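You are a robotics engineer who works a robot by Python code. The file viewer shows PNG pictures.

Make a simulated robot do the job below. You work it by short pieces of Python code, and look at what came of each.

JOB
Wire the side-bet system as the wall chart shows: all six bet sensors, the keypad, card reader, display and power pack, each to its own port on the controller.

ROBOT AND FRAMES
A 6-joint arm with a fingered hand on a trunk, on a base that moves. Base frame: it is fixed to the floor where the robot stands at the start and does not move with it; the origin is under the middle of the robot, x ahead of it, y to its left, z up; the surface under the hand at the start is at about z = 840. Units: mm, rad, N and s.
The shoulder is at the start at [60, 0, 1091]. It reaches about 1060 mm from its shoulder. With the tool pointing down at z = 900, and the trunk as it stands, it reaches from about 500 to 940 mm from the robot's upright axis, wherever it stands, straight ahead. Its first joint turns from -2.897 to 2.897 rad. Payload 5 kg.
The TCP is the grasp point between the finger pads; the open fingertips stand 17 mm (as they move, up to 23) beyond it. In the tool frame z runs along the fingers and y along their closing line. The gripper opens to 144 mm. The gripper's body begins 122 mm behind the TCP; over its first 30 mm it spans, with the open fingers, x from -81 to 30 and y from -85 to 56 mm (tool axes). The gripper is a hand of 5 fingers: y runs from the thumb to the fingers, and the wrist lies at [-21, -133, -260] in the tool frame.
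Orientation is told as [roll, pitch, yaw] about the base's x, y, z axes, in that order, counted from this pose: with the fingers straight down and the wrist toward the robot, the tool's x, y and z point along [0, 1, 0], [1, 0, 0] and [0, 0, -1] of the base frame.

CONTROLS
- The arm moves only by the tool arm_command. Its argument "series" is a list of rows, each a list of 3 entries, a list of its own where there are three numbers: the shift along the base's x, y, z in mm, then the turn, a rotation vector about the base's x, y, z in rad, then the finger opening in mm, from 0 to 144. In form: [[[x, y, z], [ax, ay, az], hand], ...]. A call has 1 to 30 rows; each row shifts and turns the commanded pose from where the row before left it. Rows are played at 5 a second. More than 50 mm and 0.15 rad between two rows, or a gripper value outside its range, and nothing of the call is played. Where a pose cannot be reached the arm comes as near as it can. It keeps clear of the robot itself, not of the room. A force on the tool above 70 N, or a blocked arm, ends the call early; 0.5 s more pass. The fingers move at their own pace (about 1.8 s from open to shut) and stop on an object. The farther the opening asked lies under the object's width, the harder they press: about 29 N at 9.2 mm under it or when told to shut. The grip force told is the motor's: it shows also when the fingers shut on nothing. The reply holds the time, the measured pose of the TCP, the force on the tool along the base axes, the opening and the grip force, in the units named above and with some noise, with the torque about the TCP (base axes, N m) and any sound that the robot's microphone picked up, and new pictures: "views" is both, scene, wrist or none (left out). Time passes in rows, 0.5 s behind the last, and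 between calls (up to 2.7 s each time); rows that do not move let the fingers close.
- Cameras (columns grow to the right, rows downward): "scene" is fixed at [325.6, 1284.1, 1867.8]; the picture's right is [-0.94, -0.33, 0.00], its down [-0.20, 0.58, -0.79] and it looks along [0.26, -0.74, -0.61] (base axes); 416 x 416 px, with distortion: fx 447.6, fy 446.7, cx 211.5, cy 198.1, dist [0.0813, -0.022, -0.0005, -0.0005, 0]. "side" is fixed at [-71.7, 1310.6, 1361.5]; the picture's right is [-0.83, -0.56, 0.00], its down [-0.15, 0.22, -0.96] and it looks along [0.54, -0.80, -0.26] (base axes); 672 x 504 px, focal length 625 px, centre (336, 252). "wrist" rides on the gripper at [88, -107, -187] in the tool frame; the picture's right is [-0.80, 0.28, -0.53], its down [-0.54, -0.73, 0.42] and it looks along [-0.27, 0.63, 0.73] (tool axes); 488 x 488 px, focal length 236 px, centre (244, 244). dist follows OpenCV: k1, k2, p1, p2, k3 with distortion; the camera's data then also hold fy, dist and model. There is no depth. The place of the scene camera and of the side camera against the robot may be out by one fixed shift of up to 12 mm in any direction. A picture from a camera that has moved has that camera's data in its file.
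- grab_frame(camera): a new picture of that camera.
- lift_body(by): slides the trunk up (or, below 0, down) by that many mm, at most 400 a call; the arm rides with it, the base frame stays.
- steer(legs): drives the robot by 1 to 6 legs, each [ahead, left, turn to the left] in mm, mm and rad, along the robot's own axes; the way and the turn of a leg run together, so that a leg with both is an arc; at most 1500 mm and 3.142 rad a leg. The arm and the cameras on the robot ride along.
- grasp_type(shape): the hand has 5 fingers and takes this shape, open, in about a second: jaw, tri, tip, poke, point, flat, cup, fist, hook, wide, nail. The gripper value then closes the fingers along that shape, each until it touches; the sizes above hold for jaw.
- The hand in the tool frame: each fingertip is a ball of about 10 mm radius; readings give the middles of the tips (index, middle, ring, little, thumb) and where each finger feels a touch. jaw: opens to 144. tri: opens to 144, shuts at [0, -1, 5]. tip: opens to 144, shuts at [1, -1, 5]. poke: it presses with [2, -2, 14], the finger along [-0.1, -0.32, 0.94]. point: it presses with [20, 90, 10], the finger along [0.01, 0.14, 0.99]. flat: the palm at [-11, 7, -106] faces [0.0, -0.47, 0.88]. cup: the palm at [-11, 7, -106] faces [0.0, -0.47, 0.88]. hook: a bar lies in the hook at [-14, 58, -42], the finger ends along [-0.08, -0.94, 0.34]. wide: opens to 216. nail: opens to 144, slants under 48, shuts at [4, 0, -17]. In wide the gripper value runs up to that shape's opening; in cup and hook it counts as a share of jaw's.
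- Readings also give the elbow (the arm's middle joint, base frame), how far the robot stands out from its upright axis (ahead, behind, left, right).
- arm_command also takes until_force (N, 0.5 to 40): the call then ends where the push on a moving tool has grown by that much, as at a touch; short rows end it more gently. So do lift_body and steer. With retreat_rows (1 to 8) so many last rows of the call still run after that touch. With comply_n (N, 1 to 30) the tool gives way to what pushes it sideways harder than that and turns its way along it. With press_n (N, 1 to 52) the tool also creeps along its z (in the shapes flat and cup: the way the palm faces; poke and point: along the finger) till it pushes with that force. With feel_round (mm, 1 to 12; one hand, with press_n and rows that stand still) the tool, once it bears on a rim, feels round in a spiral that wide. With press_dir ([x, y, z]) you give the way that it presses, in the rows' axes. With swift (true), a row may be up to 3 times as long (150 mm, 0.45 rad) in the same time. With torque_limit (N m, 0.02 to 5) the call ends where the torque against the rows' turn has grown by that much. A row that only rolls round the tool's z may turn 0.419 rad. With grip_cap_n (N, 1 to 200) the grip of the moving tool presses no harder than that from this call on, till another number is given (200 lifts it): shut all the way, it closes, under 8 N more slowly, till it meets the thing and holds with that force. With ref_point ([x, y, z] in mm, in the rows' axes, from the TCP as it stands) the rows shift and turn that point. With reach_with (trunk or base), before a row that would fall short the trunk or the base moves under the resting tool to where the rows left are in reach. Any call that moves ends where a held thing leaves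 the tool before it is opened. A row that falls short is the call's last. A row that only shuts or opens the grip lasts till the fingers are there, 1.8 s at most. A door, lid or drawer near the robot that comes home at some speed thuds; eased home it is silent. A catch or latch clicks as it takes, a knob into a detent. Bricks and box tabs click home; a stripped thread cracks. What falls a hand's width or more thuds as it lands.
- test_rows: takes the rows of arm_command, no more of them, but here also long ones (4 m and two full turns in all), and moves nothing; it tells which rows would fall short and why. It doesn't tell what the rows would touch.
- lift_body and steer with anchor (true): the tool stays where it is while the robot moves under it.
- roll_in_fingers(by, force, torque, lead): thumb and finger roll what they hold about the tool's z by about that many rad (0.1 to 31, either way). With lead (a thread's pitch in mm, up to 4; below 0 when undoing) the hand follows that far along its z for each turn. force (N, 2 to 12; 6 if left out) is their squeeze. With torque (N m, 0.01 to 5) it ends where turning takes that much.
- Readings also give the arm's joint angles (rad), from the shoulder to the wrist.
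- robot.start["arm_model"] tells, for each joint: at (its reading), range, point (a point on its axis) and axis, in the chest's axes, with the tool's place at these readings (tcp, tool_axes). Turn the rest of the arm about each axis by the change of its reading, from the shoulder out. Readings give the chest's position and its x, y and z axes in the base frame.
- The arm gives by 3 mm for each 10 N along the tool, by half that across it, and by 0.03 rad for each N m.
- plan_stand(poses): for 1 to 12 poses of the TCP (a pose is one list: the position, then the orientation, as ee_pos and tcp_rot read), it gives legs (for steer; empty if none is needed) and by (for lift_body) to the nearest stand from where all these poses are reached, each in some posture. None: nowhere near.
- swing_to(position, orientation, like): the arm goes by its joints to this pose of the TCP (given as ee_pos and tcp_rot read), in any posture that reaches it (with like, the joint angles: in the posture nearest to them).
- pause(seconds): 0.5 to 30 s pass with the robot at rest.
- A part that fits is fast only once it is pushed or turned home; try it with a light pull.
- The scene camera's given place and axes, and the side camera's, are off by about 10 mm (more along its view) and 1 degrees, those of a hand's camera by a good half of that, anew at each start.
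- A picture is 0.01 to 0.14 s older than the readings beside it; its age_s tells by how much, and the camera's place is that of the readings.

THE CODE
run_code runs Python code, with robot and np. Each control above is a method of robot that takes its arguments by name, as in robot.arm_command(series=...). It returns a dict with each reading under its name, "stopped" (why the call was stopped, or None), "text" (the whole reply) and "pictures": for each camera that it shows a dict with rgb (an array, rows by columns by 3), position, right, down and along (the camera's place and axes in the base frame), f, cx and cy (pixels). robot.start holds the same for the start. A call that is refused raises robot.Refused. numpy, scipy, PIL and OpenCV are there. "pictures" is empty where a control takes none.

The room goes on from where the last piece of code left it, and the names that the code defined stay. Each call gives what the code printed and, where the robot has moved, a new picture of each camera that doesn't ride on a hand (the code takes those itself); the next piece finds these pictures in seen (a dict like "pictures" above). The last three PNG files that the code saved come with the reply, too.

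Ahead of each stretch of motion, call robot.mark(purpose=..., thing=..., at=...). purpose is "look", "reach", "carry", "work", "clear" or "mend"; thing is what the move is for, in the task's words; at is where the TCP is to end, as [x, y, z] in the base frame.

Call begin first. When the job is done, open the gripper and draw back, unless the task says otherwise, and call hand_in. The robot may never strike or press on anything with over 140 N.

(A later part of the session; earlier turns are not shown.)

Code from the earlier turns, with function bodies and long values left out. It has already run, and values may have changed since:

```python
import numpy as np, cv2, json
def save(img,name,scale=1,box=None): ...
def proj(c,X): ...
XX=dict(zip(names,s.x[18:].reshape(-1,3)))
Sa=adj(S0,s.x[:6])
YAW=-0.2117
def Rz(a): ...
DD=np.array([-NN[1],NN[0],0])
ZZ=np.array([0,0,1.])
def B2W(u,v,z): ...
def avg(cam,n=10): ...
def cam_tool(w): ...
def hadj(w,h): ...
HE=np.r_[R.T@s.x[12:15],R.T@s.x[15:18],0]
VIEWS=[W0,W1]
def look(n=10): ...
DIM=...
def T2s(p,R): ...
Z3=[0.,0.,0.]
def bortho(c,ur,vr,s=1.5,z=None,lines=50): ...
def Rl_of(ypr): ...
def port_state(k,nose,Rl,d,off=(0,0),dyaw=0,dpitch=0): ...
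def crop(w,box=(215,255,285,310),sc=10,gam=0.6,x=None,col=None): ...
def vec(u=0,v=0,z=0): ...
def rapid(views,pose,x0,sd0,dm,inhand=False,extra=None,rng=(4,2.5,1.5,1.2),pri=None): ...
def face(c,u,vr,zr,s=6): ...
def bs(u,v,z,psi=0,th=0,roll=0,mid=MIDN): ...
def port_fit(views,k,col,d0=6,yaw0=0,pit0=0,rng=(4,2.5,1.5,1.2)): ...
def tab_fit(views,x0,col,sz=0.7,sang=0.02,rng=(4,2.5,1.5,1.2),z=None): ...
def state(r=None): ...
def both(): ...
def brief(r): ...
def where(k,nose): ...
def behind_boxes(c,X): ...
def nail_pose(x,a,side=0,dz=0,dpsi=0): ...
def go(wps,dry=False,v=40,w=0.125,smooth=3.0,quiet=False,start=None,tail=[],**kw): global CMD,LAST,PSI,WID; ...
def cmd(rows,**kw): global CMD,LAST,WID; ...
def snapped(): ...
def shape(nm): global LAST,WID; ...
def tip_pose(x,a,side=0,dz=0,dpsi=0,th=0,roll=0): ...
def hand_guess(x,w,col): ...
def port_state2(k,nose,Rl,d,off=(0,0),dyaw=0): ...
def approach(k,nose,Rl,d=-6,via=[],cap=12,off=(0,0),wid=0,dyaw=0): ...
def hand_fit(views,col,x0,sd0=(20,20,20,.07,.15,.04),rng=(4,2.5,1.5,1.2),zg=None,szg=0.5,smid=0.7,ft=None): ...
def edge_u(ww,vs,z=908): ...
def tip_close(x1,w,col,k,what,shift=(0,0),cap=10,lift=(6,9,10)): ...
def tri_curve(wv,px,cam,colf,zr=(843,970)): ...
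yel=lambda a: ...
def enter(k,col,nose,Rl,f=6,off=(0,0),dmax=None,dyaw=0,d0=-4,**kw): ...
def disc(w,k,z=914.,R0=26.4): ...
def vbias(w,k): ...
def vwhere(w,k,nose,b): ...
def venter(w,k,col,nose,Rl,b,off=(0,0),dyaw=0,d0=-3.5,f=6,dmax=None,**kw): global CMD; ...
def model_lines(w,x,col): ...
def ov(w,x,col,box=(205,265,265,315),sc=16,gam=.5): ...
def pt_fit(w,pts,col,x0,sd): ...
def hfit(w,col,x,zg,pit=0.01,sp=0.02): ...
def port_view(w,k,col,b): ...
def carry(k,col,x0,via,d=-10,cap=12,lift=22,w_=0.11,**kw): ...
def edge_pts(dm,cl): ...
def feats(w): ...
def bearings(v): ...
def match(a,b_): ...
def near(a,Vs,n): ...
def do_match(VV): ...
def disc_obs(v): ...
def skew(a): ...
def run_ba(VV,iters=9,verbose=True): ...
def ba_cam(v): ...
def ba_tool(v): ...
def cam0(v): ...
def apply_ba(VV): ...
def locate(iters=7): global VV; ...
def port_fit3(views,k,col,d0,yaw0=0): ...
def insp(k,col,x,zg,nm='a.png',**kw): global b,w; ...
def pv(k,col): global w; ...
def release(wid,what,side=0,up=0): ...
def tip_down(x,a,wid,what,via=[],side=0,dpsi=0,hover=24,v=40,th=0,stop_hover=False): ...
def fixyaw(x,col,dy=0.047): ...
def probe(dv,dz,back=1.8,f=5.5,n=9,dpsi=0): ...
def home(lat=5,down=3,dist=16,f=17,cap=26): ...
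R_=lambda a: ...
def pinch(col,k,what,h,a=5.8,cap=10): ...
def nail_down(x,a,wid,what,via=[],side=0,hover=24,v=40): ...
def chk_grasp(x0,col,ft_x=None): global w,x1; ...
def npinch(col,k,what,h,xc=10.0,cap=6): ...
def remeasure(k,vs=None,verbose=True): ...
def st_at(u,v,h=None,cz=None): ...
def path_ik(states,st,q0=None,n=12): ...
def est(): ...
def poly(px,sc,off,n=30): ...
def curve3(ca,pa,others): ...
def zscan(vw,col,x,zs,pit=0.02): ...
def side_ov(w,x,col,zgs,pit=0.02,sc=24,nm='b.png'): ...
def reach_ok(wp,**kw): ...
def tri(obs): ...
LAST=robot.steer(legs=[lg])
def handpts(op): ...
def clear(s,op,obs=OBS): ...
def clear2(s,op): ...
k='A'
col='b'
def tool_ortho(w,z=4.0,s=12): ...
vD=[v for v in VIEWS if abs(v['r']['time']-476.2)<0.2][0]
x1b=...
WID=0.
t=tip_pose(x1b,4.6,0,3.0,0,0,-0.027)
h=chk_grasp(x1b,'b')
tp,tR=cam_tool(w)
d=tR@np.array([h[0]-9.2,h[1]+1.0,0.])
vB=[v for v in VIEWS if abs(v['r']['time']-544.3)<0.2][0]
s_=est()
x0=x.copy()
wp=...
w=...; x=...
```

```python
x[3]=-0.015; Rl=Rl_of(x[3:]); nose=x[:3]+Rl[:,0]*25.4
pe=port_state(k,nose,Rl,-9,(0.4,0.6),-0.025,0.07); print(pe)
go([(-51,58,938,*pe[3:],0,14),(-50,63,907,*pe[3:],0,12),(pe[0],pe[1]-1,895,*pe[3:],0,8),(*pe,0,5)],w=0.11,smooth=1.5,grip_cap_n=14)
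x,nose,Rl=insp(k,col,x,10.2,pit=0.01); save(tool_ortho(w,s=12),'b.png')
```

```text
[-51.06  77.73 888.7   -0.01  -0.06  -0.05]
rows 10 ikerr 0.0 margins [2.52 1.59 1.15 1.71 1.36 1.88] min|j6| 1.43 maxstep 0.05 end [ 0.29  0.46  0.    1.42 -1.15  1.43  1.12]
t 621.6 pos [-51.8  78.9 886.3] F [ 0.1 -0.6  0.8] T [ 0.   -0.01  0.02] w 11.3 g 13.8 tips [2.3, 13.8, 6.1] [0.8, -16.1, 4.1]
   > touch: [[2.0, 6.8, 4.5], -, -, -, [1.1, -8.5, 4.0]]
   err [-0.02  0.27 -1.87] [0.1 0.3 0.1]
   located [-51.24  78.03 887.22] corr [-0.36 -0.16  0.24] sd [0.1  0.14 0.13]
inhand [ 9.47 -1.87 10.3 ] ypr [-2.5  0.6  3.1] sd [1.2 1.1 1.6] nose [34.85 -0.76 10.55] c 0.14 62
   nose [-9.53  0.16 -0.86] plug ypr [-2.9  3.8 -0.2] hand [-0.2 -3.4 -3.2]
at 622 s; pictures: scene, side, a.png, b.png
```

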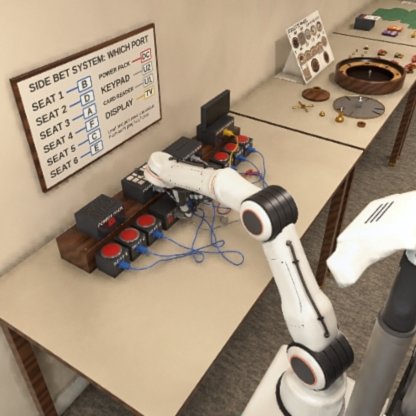

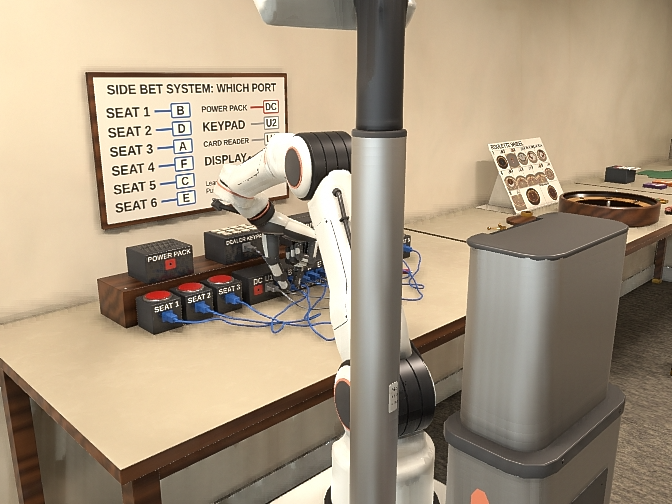

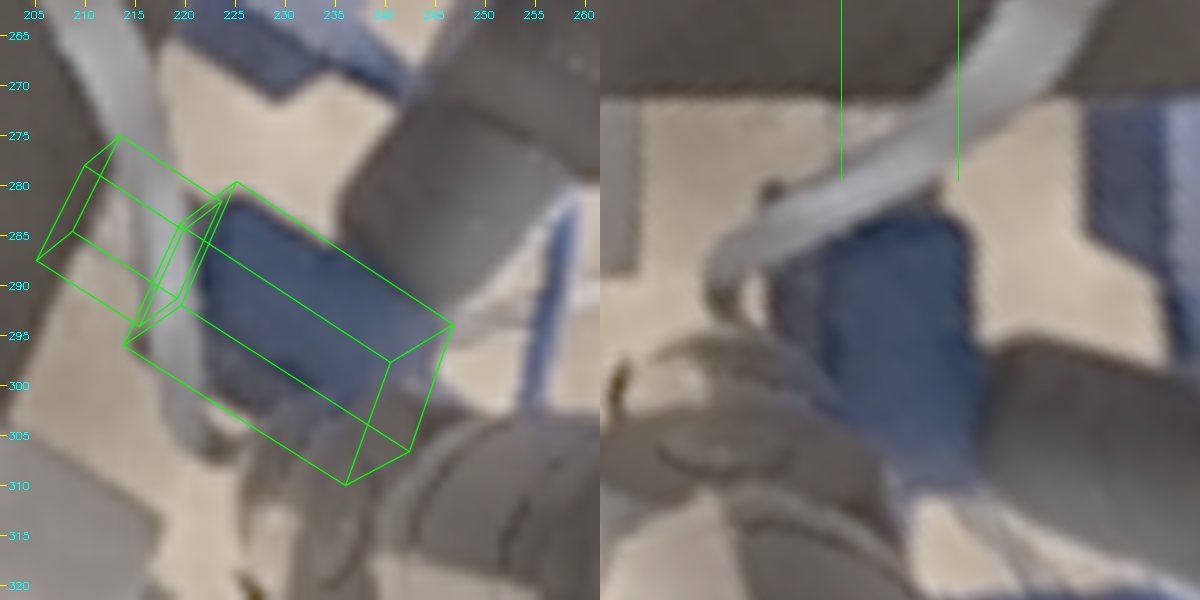

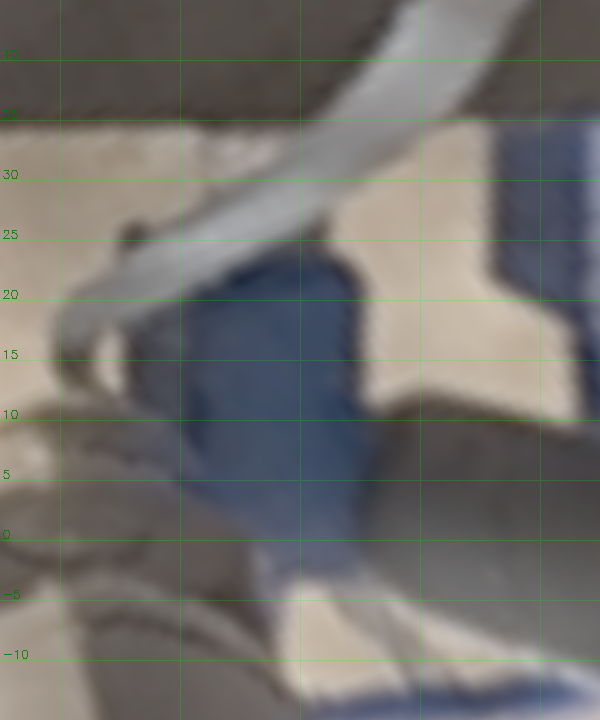

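```python
x,nose,Rl=fixyaw(x,col,0.04); print(vwhere(w,k,nose,np.zeros(2)))
robot.mark(purpose='work',thing='push the plug into port A',at=[float(q) for q in B2W(-30,78,886)])
s0=T2s(*cam_tool(w)); o=(0.45,0.45)
print(port_state(k,nose,Rl,-4.5,o,-0.03,0.07))
go([(*port_state(k,nose,Rl,-4.5,o,-0.03,0.07),0,2.5),(*port_state(k,nose,Rl,12,o,-0.03,0.07),0,2)],start=s0,smooth=0.5,w=0.05,until_force=6,quiet=True,grip_cap_n=14)
pv(k,col)
```

```text
[-9.5   0.7  -0.89]
[-46.22  78.44 888.61  -0.02  -0.06  -0.05]
t 623.8 pos [-41.6  78.4 887.4] F [-3.6 -1.5  1.5] T [ 0.02  0.05 -0.02] w 11.1 g 14.1 tips [2.0, 14.8, 6.0] [0.4, -16.5, 3.7]
   > touch: [[1.8, 9.6, 5.8], -, -, -, [1.1, -9.6, 5.4]]
   > stopped in row 8: the force on the tool changed by as much as was asked; the commanded pose now lies on the row's line, as far along as the tool got
   located [-40.95  77.64 888.22] corr [-0.48 -0.56 -0.06] sd [0.11 0.15 0.13]
at 624 s; pictures: scene, side, a.png
```

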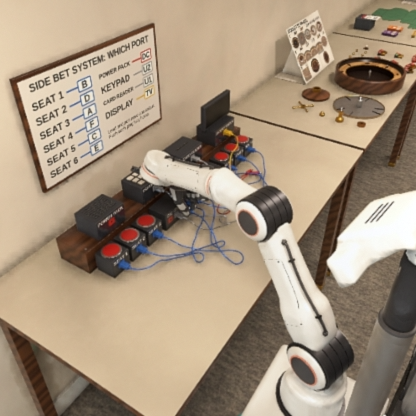

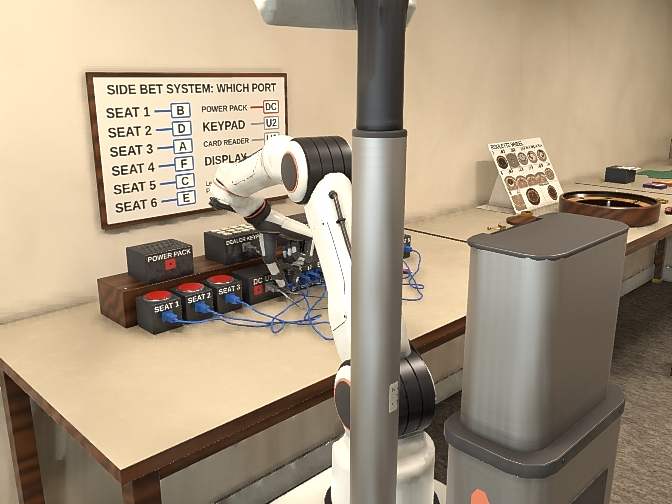

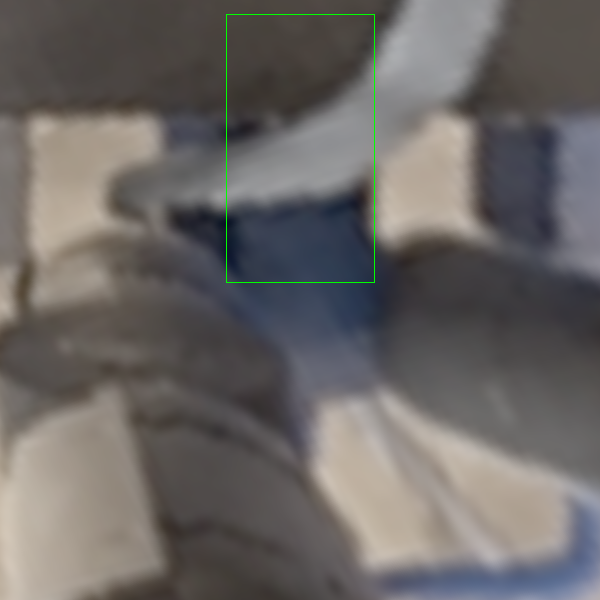

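```python
cmd([[vec(-0.7,0.4,0.8),Z3,0.],[vec(-0.2,0.6,1.0),Z3,0.],[Z3,Z3,0.]]+[[vec(1.1,0.03,0),Z3,0.]]*8,until_force=8,grip_cap_n=22)
pv(k,col)
```

```text
t 625.9 pos [-40.3  80.1 888.8] F [-3.2 -3.1  0.3] T [-0.01  0.05  0.  ] w 10.8 g 22.2 tips [1.7, 15.0, 5.9] [-0.9, -15.0, 3.3]
   > touch: [[1.7, 8.5, 5.5], -, -, -, [-0.4, -8.9, 4.9]]
   > stopped in row 8: the force on the tool changed by as much as was asked; the commanded pose now lies on the row's line, as far along as the tool got
   located [-39.65  78.73 888.91] corr [-0.01  0.59  0.86] sd [0.11 0.15 0.13]
at 626 s; pictures: scene, side, a.png
```

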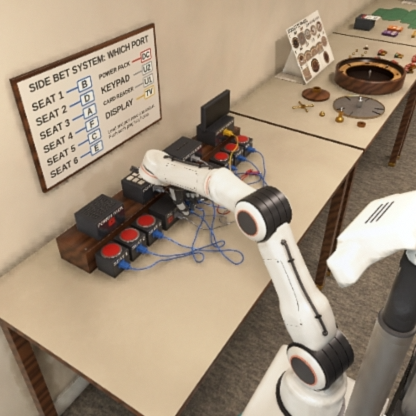

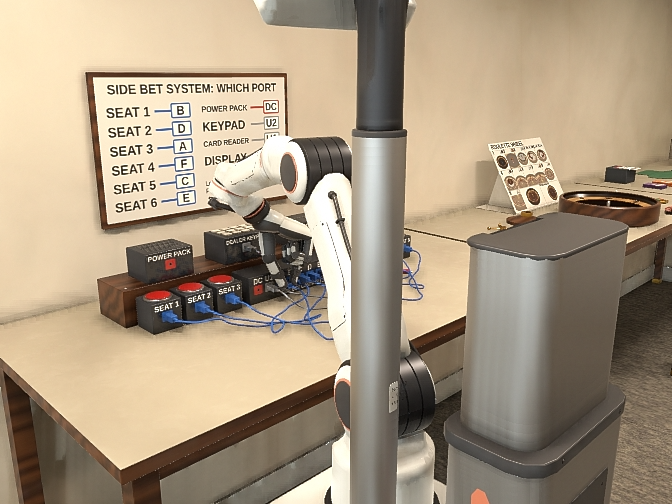

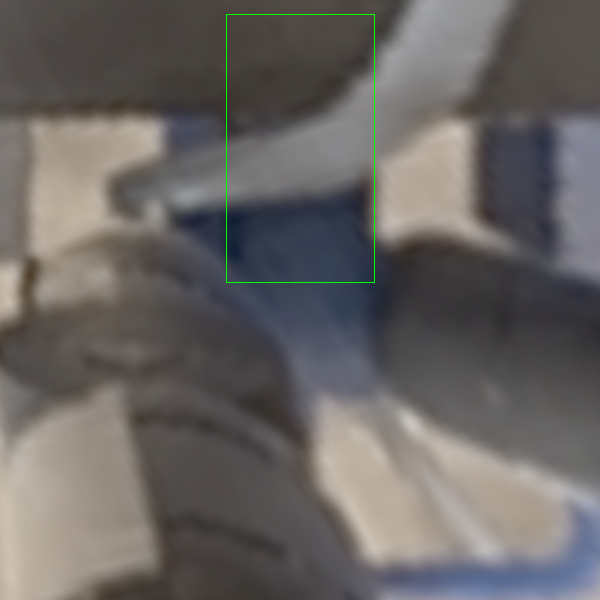

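```python
import inspect
print(LAST['text'])
pv('A','b')
c=dict(hadj(w,HE)); rgb=(255*(w['rgb']/255.)**.6).astype(np.uint8)
save(cv2.resize(rgb[150:380,130:360],None,fx=4,fy=4,interpolation=cv2.INTER_CUBIC),'b.png')
```

```text
time: 625.9
ee_pos: [816.2, 184.5, 888.8]
tcp_rot: [-0.066, -0.056, -1.812]
wrist_force: [-3.8, -2.4, 0.3]
torque: [0.0, 0.05, 0.0]
gripper_width: 10.8
grip_force: 22.2
shape: tip
fingertips: [[1.7, 15.0, 5.9], [-12.2, -3.1, -83.2], [-36.3, -6.3, -91.7], [-52.3, -8.0, -100.5], [-0.9, -15.0, 3.3]]
touch: [[1.7, 8.5, 5.5], -, -, -, [-0.4, -8.9, 4.9]]
joint angles: [0.281, 0.501, 0.0, 1.361, -1.168, 1.477, 1.112]
elbow: [490.7, 519.4, 1221.6]
joints allow a turn about the tool's z of: [0.873, -2.793]
trunk travel left (down, up): [-341.0, 249.0]
robot x, y, heading: [250.9, 625.0, -0.206]
stands out: [768.0, 319.0, 319.0, 371.0]
chest position: [251.1, 626.8, 931.3]
chest axes: [[0.9787, -0.2055, -0.0011], [0.2055, 0.9787, 0.0004], [0.001, -0.0006, 1.0]]
stopped in row 8: the force on the tool changed by as much as was asked; the commanded pose now lies on the row's line, as far along as the tool got
   located [-39.7   78.72 888.93] corr [-0.06  0.58  0.88] sd [0.11 0.14 0.12]
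at 626 s; pictures: a.png, b.png
```

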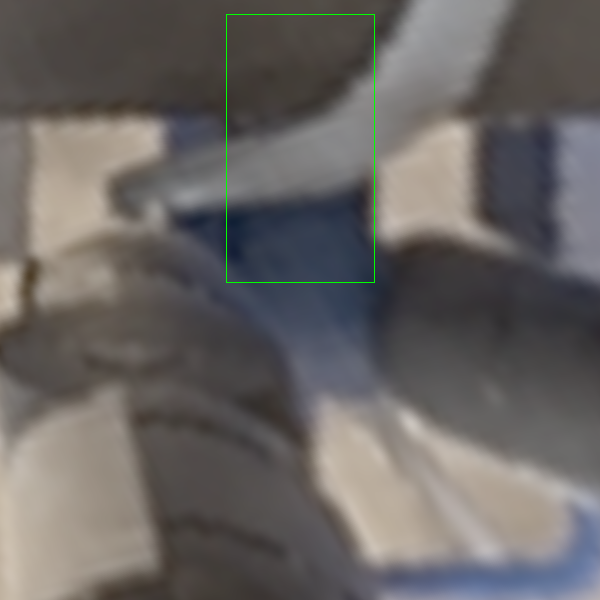

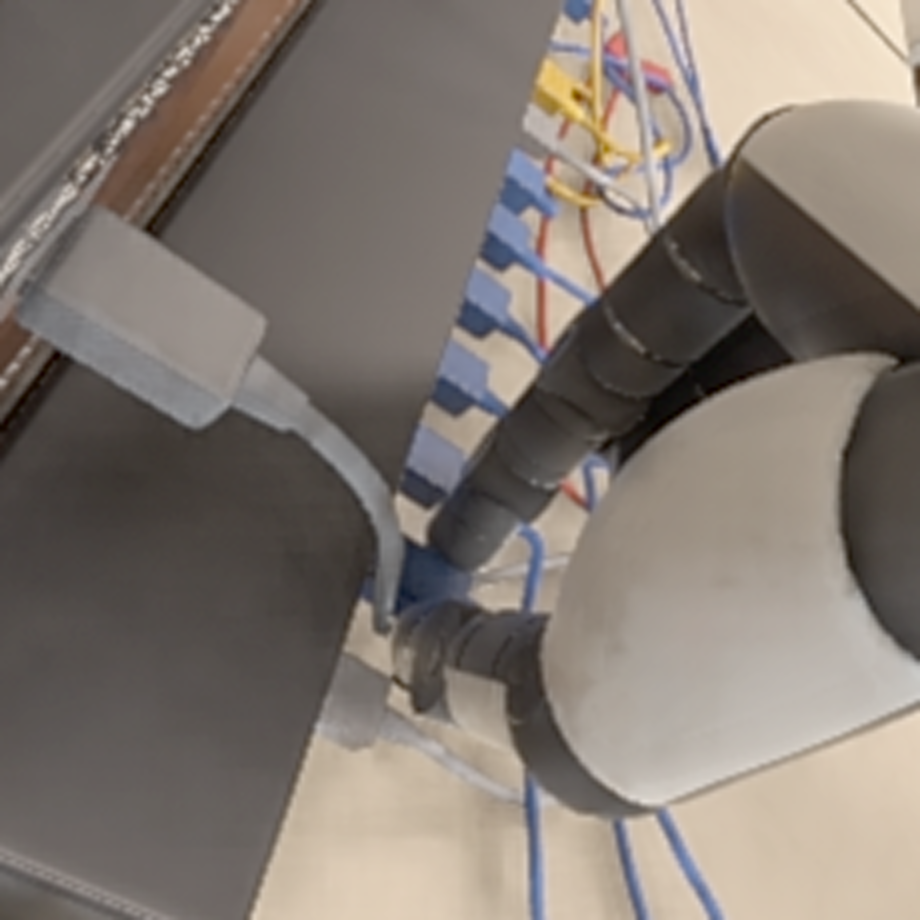

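```python
robot.mark(purpose='work',thing='push the plug into port A',at=[float(x) for x in B2W(-32,78.5,886)])
cmd([[vec(-0.6,-0.7,0.2),Z3,0.],[vec(0,-0.8,0.2),Z3,0.]]+[[vec(1.0),Z3,0.]]*6,until_force=6,grip_cap_n=26)
print(LAST['text']); pv('A','b')
```

```text
t 627.8 pos [-40.2  79.6 888.9] F [-2.3 -1.3 -1.1] T [-0.03  0.04 -0.06] w 10.4 g 26.2 tips [1.5, 15.2, 5.8] [-1.8, -16.1, 5.1]
   > touch: [[1.5, 9.5, 4.7], -, -, -, [-0.5, -8.3, 3.2]]
   > stopped in row 7: the force on the tool changed by as much as was asked; the commanded pose now lies on the row's line, as far along as the tool got
time: 627.8
ee_pos: [816.2, 184.0, 888.9]
tcp_rot: [-0.072, -0.054, -1.815]
wrist_force: [-2.5, -0.8, -1.1]
torque: [-0.02, 0.05, -0.06]
gripper_width: 10.4
grip_force: 26.2
shape: tip
fingertips: [[1.5, 15.2, 5.8], [-12.2, -3.1, -83.2], [-36.3, -6.3, -91.7], [-52.3, -8.0, -100.5], [-1.8, -16.1, 5.1]]
touch: [[1.5, 9.5, 4.7], -, -, -, [-0.5, -8.3, 3.2]]
joint angles: [0.283, 0.506, 0.0, 1.351, -1.169, 1.489, 1.103]
elbow: [491.1, 519.1, 1223.0]
joints allow a turn about the tool's z of: [0.873, -2.793]
trunk travel left (down, up): [-341.0, 249.0]
robot x, y, heading: [250.8, 625.0, -0.206]
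stands out: [770.0, 319.0, 319.0, 372.0]
chest position: [251.2, 626.9, 931.3]
chest axes: [[0.9787, -0.2055, -0.0012], [0.2055, 0.9787, 0.0003], [0.0011, -0.0005, 1.0]]
stopped in row 7: the force on the tool changed by as much as was asked; the commanded pose now lies on the row's line, as far along as the tool got
   located [-40.04  77.97 889.22] corr [ 0.03 -0.06 -0.12] sd [0.11 0.14 0.12]
at 628 s; pictures: scene, side, a.png
```

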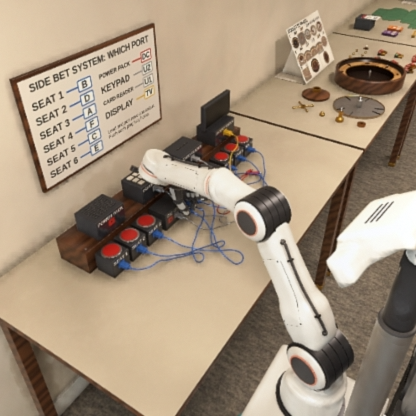

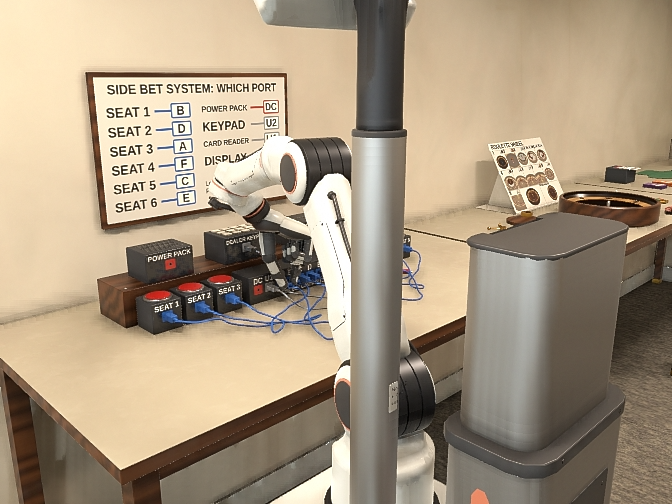

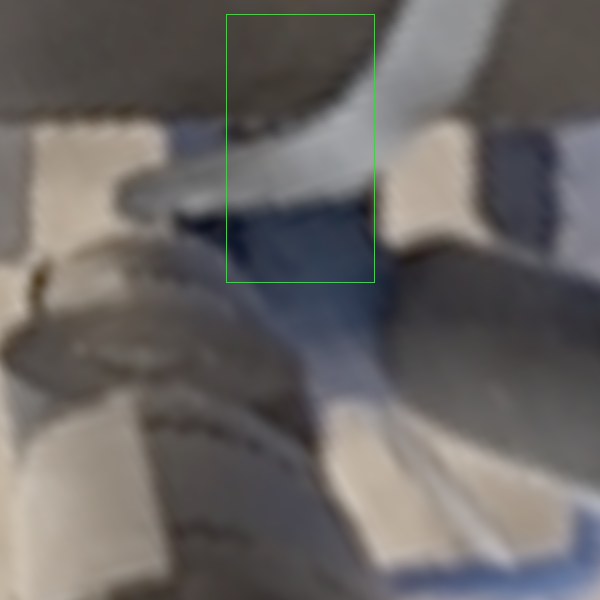

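```python
LAST=robot.pause(seconds=1.0); brief(LAST); print(LAST['text'])
w=look(20); locate()
xx,(pp,RR),im=port_fit([w],'A','b',d0=3,pit0=0.08)
c=dict(hadj(w,HE)); 
def zoom(w,box,sc,g=.55):
    return cv2.resize((255*(w['rgb'][box[1]:box[3],box[0]:box[2]]/255.)**g).astype(np.uint8),None,fx=sc,fy=sc,interpolation=cv2.INTER_CUBIC).copy()
box=(195,265,275,345); sc=12
im=zoom(w,box,sc)
def drawbox(im,c,p,R,dm,box,sc,cl):
    L,W,H=dm[:3]; P=np.array([[sx*L/2,sy*W/2,sz*H/2] for sx in(-1,1) for sy in(-1,1) for sz in(-1,1)])
    q=(proj(c,p+P@R.T)-np.array(box[:2])+.5)*sc
    for i in range(8):
        for j in range(i+1,8):
            if bin(i^j).count('1')==1: cv2.line(im,tuple(q[i].astype(int)),tuple(q[j].astype(int)),cl,1)
im2=im.copy()
drawbox(im2,c,pp,RR,DIM['b'],box,sc,(0,255,0))
for kk,cc in(('U1','g'),('B','b')):
    R=Rz(YAW); drawbox(im2,c,XX[kk]+0.4*DD+0.4*ZZ-R[:,0]*(13.4+1.2),R,DIM[cc],box,sc,(255,0,0))
save(im,'a.png'); save(im2,'b.png'); print(DIM)
```

```text
t 628.8 pos [-40.1  79.4 889.1] F [-4.   0.8 -1. ] T [ 0.01  0.06 -0.09] w 10.4 g 26.3 tips [1.6, 14.6, 6.0] [-1.8, -16.1, 5.1]
   > mean force: [-3.29, 1.2, -1.07]
   > touch: [[2.2, 10.0, 6.4], -, -, -, [0.1, -8.3, 4.3]]
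time: 628.8
ee_pos: [816.2, 183.8, 889.1]
tcp_rot: [-0.061, -0.055, -1.811]
wrist_force: [-3.7, 1.6, -1.0]
mean force: [-3.29, 1.2, -1.07]
torque: [0.02, 0.06, -0.09]
gripper_width: 10.4
grip_force: 26.3
shape: tip
fingertips: [[1.6, 14.6, 6.0], [-12.2, -3.1, -83.2], [-36.3, -6.3, -91.7], [-52.3, -8.0, -100.5], [-1.8, -16.1, 5.1]]
touch: [[2.2, 10.0, 6.4], -, -, -, [0.1, -8.3, 4.3]]
joint angles: [0.283, 0.499, 0.0, 1.363, -1.166, 1.471, 1.114]
elbow: [488.0, 518.0, 1227.0]
trunk travel left (down, up): [-341.0, 249.0]
robot x, y, heading: [250.8, 625.0, -0.206]
stands out: [767.0, 319.0, 319.0, 372.0]
chest position: [251.0, 627.0, 931.3]
chest axes: [[0.9786, -0.2056, -0.0011], [0.2056, 0.9786, 0.0002], [0.001, -0.0004, 1.0]]
   located [-39.89  77.76 889.33] corr [ 0.31  0.24 -0.3 ] sd [0.1  0.14 0.12]
A gap 13.36 off [-0.26  0.1 ] ypr [ 1.3  0.9 -0.1] sd [1.48 0.96 0.58] [3.  4.2 2.1] c 0.17 22
{'y': array([27. , 19.8, 10. ,  8.3, 13.8,  4.4]), 'b': array([26.8, 14.8, 12. , 12. , 11.7,  8. ]), 'g': array([26.8, 16. ,  7.8, 10. , 12. ,  4.5]), 'r': array([26.8, 11. , 10.2,  8.3,  4.6,  4.6]), 'bs': array([26.8, 12. , 14.8, 12. ,  8. , 11.7])}
at 629 s; pictures: scene, side, a.png, b.png
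```

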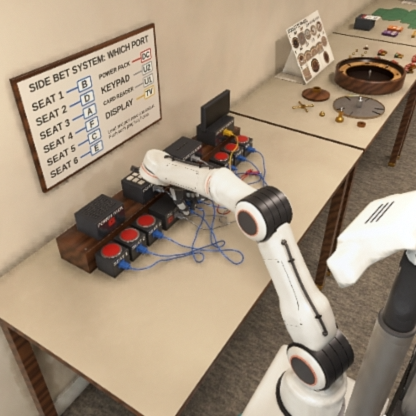

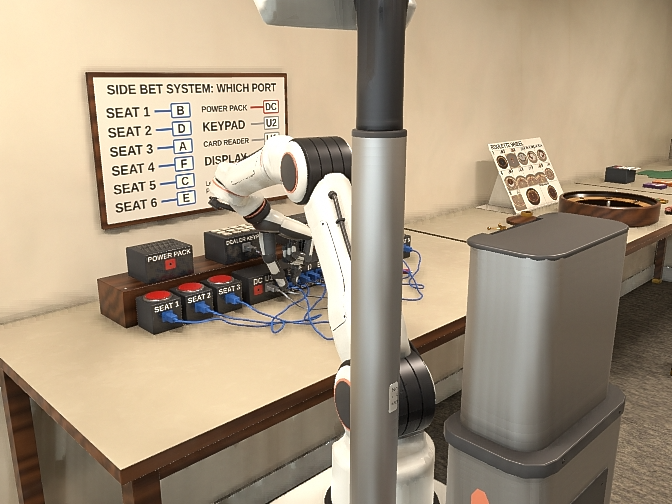

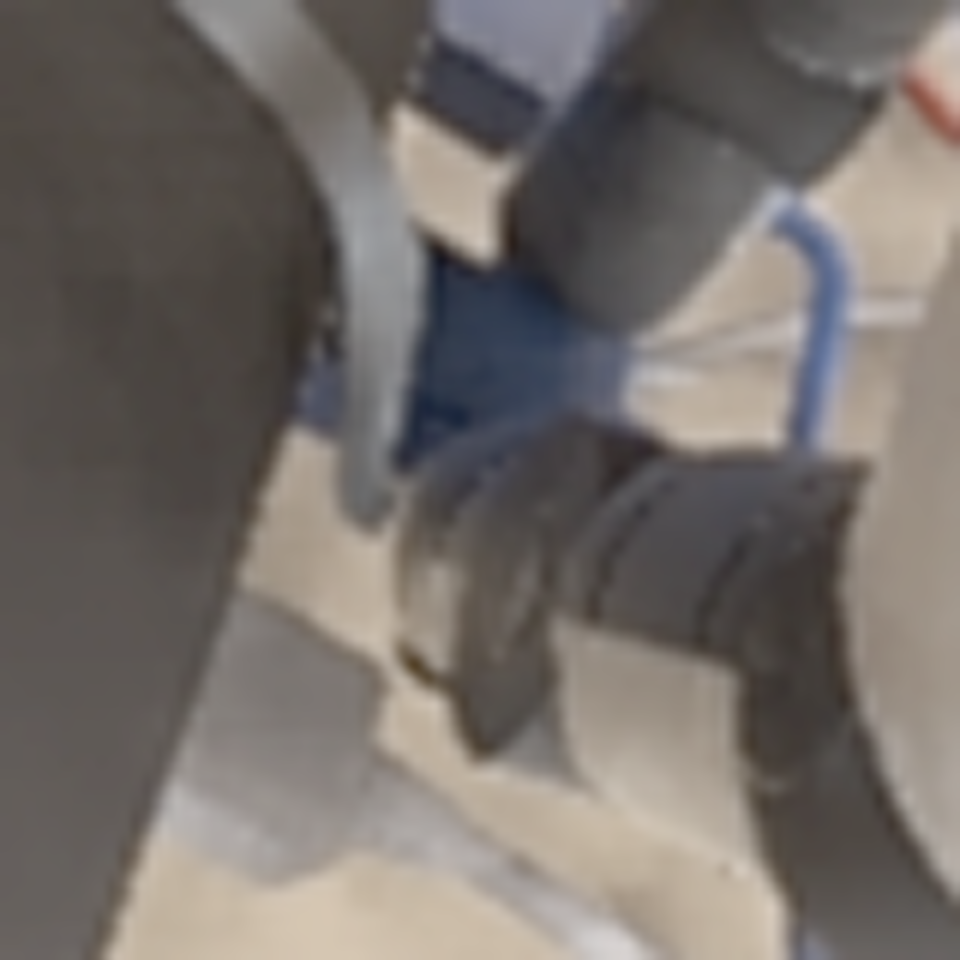

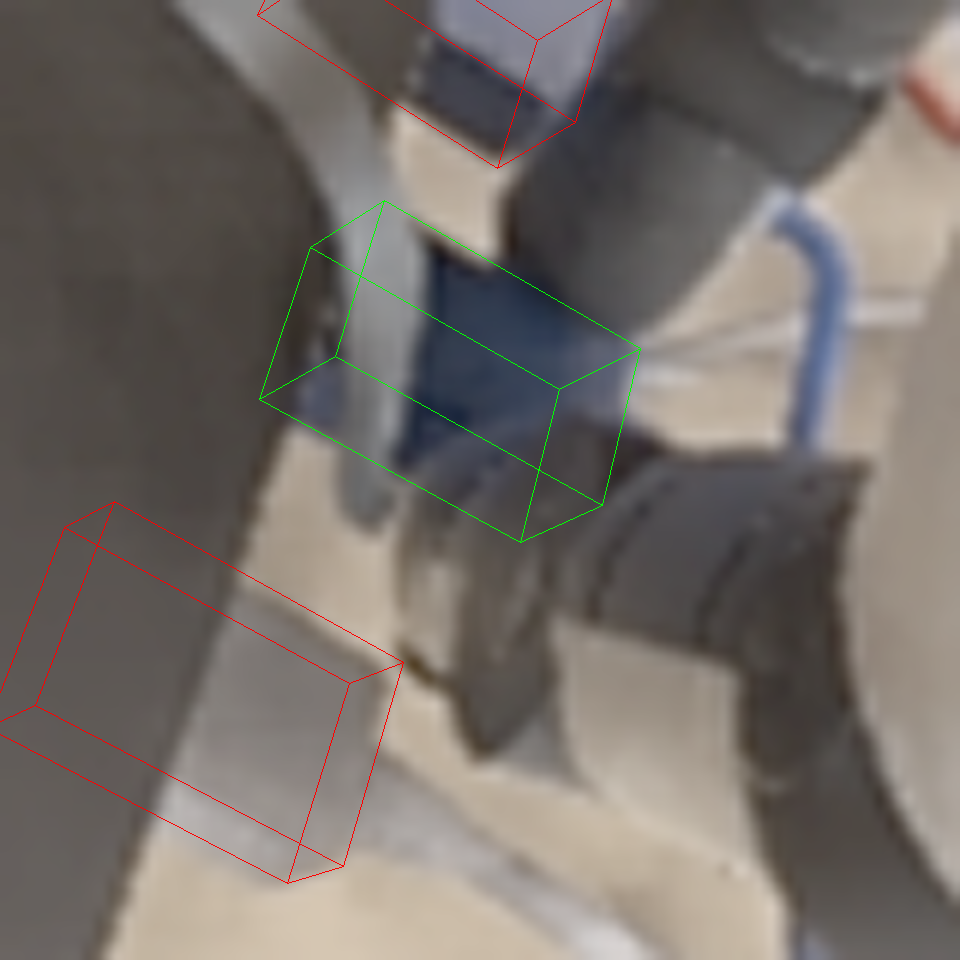

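```python
cmd([[vec(-1.3,0.8,0.1),Z3,0.],[vec(0,1.0,0.1),Z3,0.],[vec(0,0.8,0.1),Z3,0.]]+[[vec(1.0),Z3,0.]]*7,until_force=5,grip_cap_n=22)
def rd(k='A',col='b',box=(195,265,275,345)):
    global LAST,w
    st=LAST; LAST=robot.pause(seconds=0.8); t=LAST['text']
    import re
    mf=np.array(eval(re.search(r'mean force: (\[.*?\])',t).group(1)))
    print('   mean F',(Rz(YAW).T@mf).round(2),'T',(Rz(YAW).T@np.array(LAST['torque'])).round(3),'tips',LAST['fingertips'][0],LAST['fingertips'][4],re.search(r'touch: .*',t).group(0) if 'touch' in t else '')
    w=look(16); locate(); save(port_view(w,k,col,(0,0)),'a.png'); save(zoom(w,box,12),'b.png')
rd()
```

```text
t 629.7 pos [-50.1  76.3 890.3] F [-22.9  -2.3   2.1] T [-0.1   0.16 -0.58] w 9.3 g 22.7 tips [9.9, 12.1, 5.5] [-5.5, -13.7, 2.8]
   > touch: [[11.7, 16.2, 6.8], -, -, -, [-0.2, -8.0, 4.3]]
   > stopped in row 2: the force on the tool changed by as much as was asked; the commanded pose now lies on the row's line, as far along as the tool got
   mean F [-24.4   -0.95   1.61] T [-0.06  0.21 -0.6 ] tips [9.3, 12.5, 6.1] [-5.4, -14.3, 3.2] touch: [[10.9, 16.1, 6.7], -, -, -, [-0.4, -7.7, 3.7]]
   located [-49.43  76.09 889.74] corr [ 1.06 -0.28 -0.29] sd [0.1  0.13 0.12]
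at 630 s; pictures: scene, side, a.png, b.png
```

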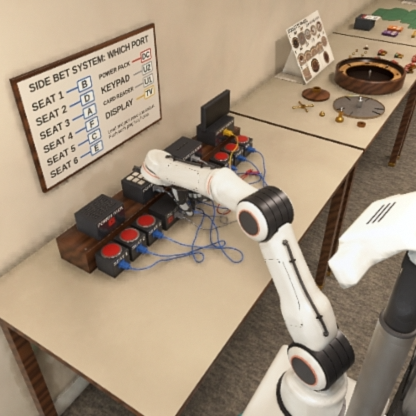

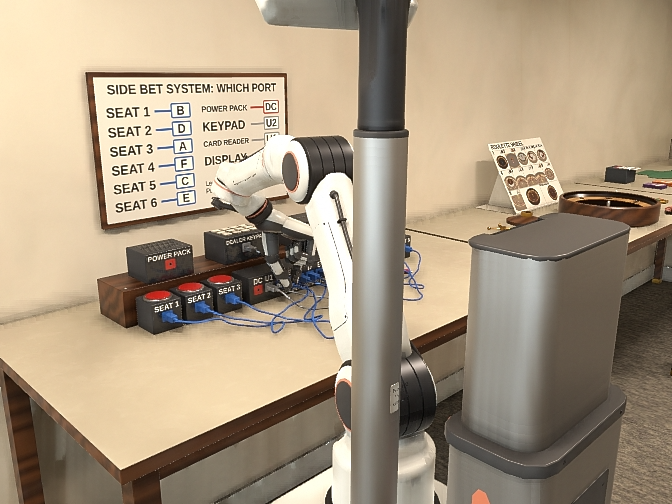

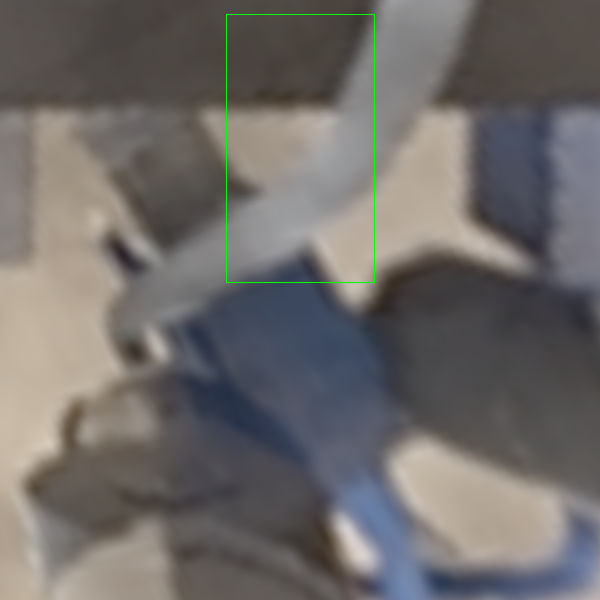

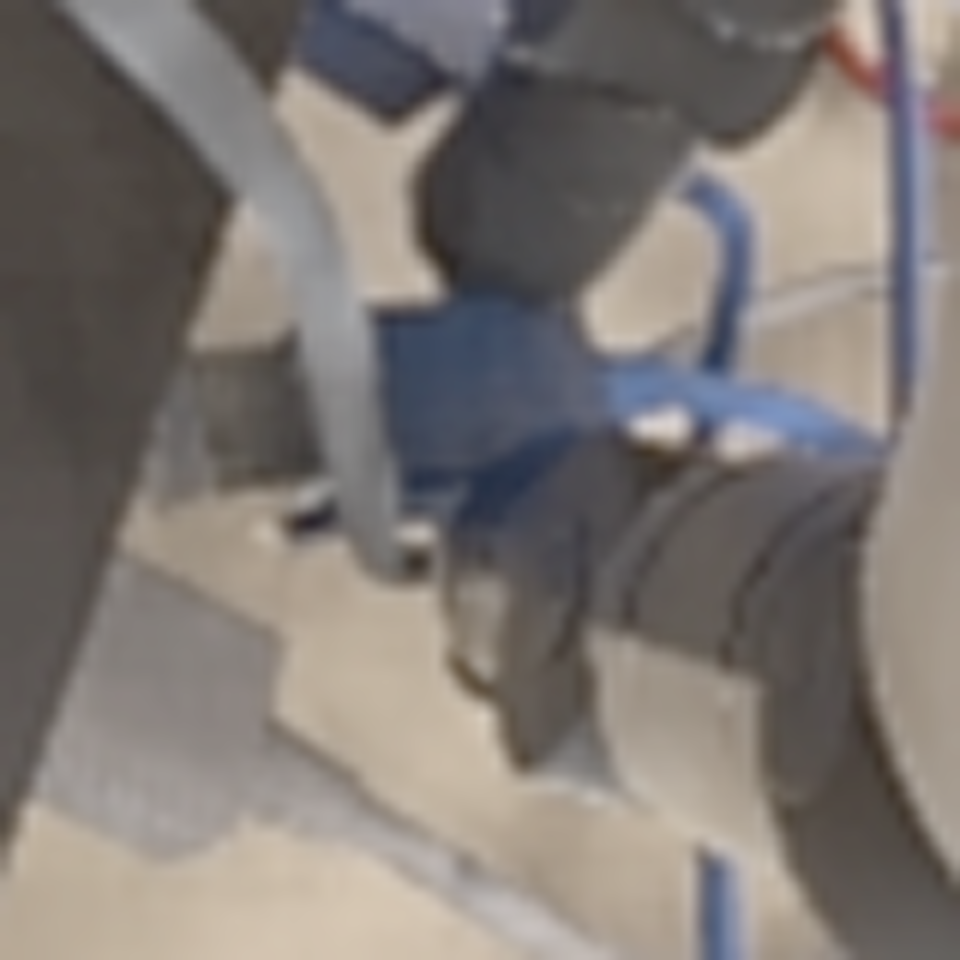

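```python
robot.mark(purpose='mend',thing='blue plug for port A',at=[float(x) for x in B2W(-54,76,889.7)])
cmd([[vec(-3,0,0),Z3,0.],[vec(-3,0,0),Z3,0.],[Z3,Z3,0.],[Z3,Z3,0.]],grip_cap_n=12)
rd()
```

```text
t 631.4 pos [-46.8  78.  890.4] F [ 0.6 -0.2 -0.7] T [ 0.05 -0.01 -0.02] w 6.5 g 11.7 tips [0.6, 14.2, 5.8] [-1.7, -17.4, 4.9]
   > mean force: [0.14, -0.05, -0.21]
   > touch: [[0.0, 6.8, 6.3], -, -, -, [-1.8, -9.9, 5.0]]
   mean F [ 0.2  -0.25  0.08] T [-0.04 -0.02  0.02] tips [0.6, 14.2, 5.8] [-1.7, -17.4, 4.9] touch: [[0.1, 7.1, 6.1], -, -, -, [-1.3, -9.2, 4.7]]
   located [-46.8   77.21 890.3 ] corr [ 0.31 -0.07 -0.88] sd [0.1  0.13 0.11]
at 632 s; pictures: scene, side, a.png, b.png
```

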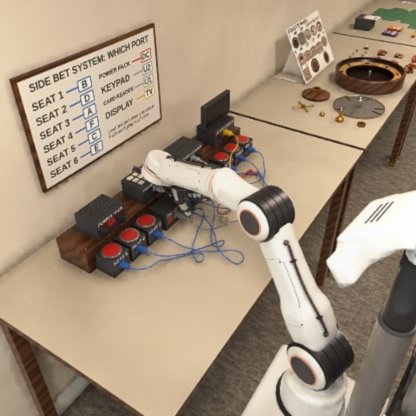

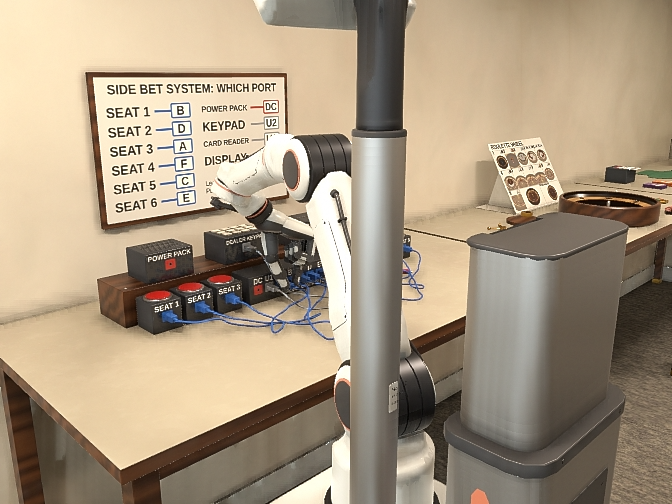

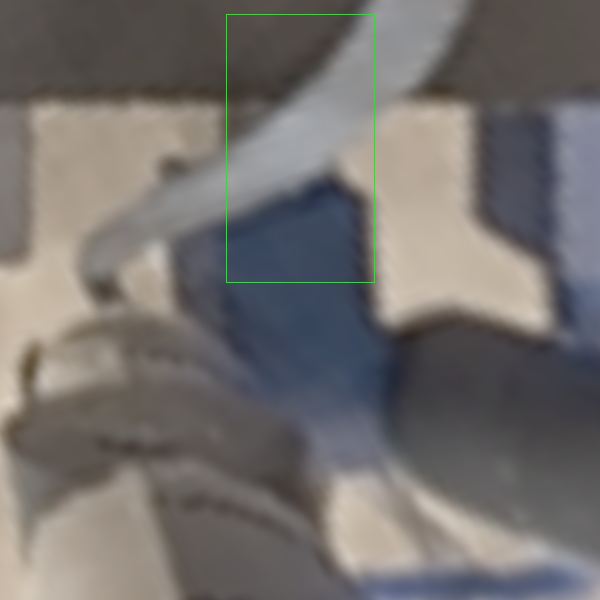

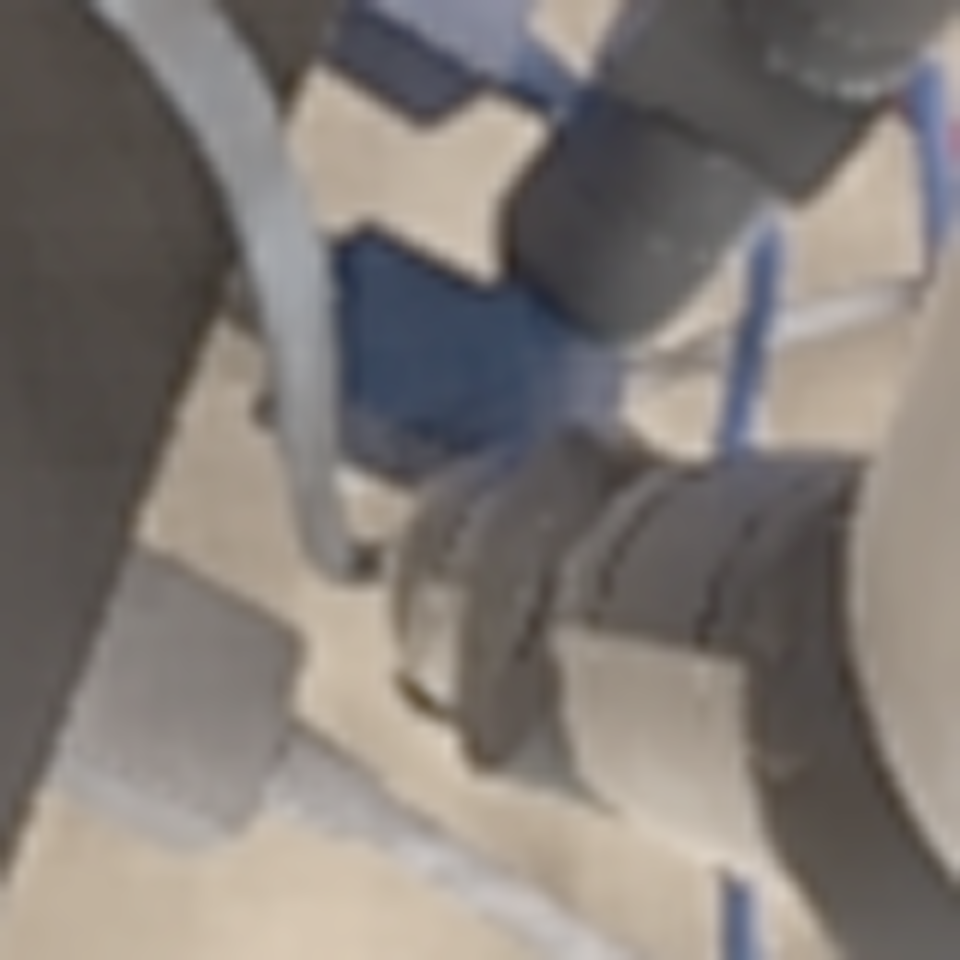

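```python
w=look(30); locate(); cw=hadj(w,HE); tp,tR=cam_tool(w)
def ray_tool(px):
    d=np.array(cw['right'])*(px[0]-cw['cx'])/cw['f']+np.array(cw['down'])*(px[1]-cw['cy'])/cw['f']+np.array(cw['along'])
    return tR.T@(np.array(cw['position'])-tp),tR.T@d
box=(215,295,255,335); im=zoom(w,box,24); save(im,'b.png')
for px in[(227.8,321.2),(232,324.1),(227.5,315),(235,328.5)]:
    o,d=ray_tool(px); print(px,[ (o+d*(z-o[2])/d[2]).round(1).tolist() for z in(-5,0,5,10,15)])
print(x)
x,nose,Rl=insp('A','b',np.array([10,-1,10,0.08,0.02,0.06]),10.2,pit=0.02)
```

```text
located [-46.79  77.25 890.33] corr [ 0.32 -0.02 -0.86] sd [0.1  0.13 0.11]
(227.8, 321.2) [[9.3, -32.7, -5.0], [7.2, -30.6, 0.0], [5.2, -28.6, 5.0], [3.1, -26.6, 10.0], [1.0, -24.5, 15.0]]
(232, 324.1) [[4.8, -33.1, -5.0], [2.5, -31.1, 0.0], [0.3, -29.0, 5.0], [-1.9, -27.0, 10.0], [-4.1, -25.0, 15.0]]
(227.5, 315) [[11.5, -28.0, -5.0], [9.5, -25.8, 0.0], [7.5, -23.6, 5.0], [5.4, -21.5, 10.0], [3.4, -19.3, 15.0]]
(235, 328.5) [[0.8, -35.2, -5.0], [-1.6, -33.2, 0.0], [-3.9, -31.3, 5.0], [-6.2, -29.3, 10.0], [-8.5, -27.3, 15.0]]
[ 9.47 -1.87 10.3  -0.    0.01  0.05]
   located [-46.8   77.27 890.35] corr [ 0.31 -0.01 -0.83] sd [0.09 0.12 0.11]
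inhand [ 7.86 -3.15 10.33] ypr [2.5 1.1 3.1] sd [1.1 1.1 1.5] nose [33.23 -4.24 10.8 ] c 0.11 61
   nose [-6.67  2.07  1.82] plug ypr [0.7 4.8 0. ] hand [-1.5 -3.6 -3.3]
at 632 s; pictures: b.png, a.png
```

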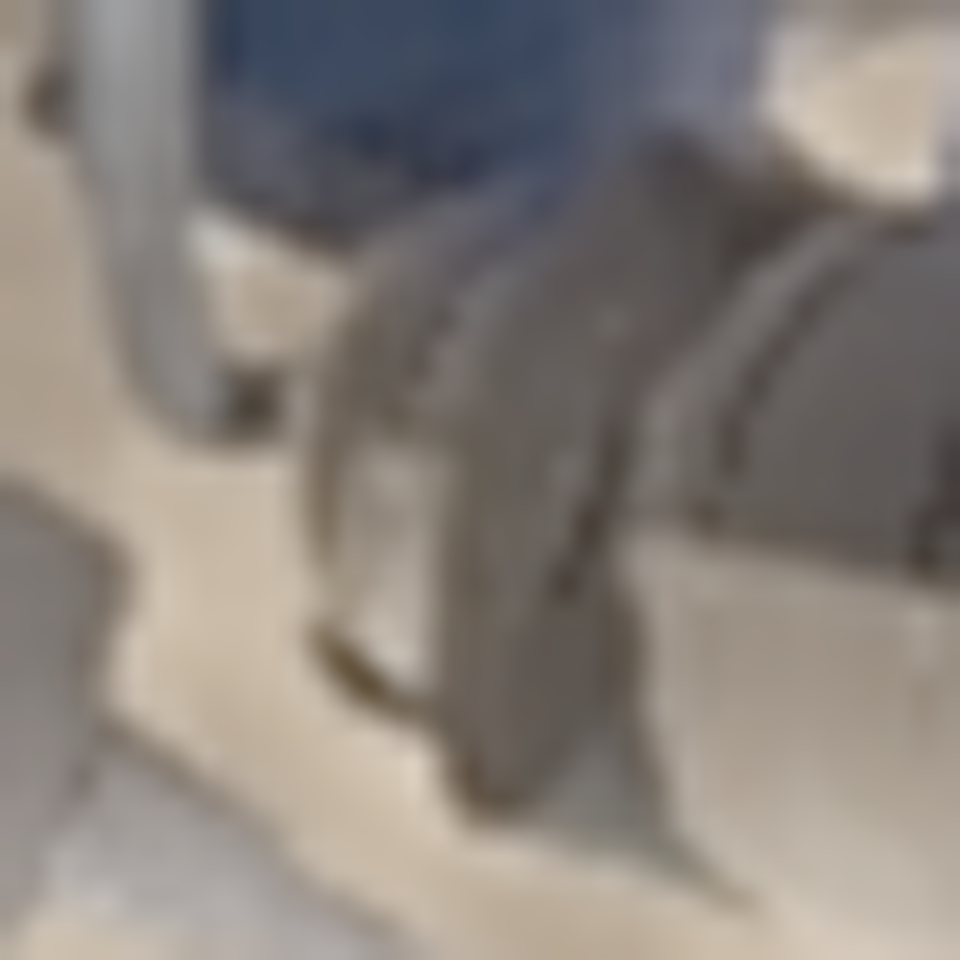

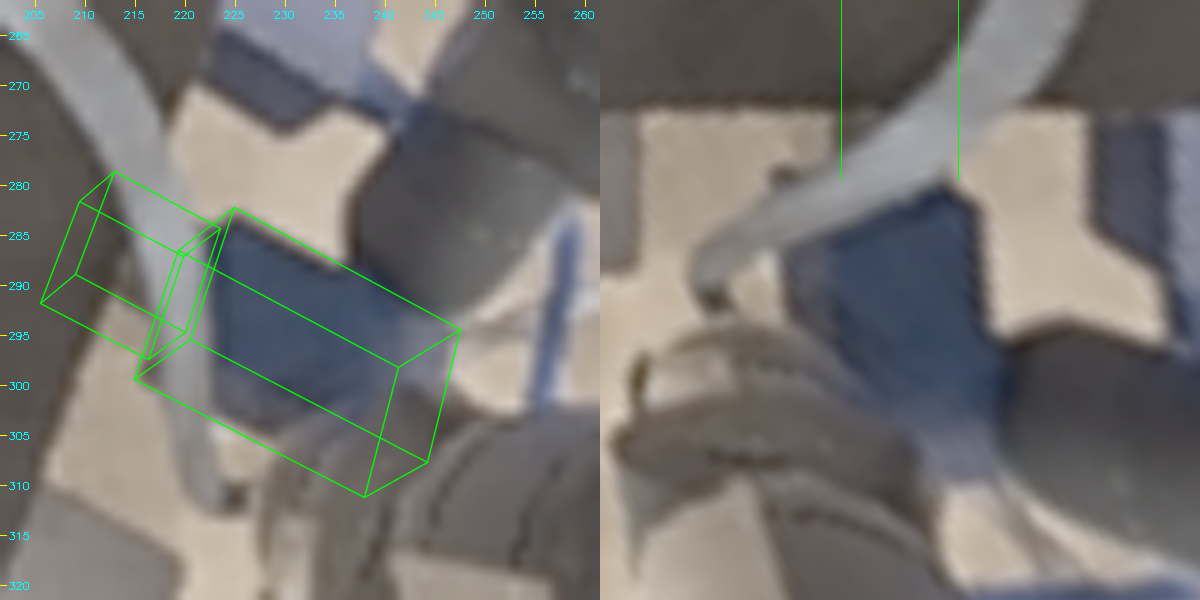

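```python
c=dict(hadj(w,HE)); c['rgb']=(255*(w['rgb']/255.)**.8).astype(np.uint8)
save(bortho(c,(-260,20),(-80,260),s=3,z=842),'a.png')
save(cv2.resize(c['rgb'],None,fx=2,fy=2,interpolation=cv2.INTER_CUBIC),'b.png')
```

```text
at 632 s; pictures: a.png, b.png
```

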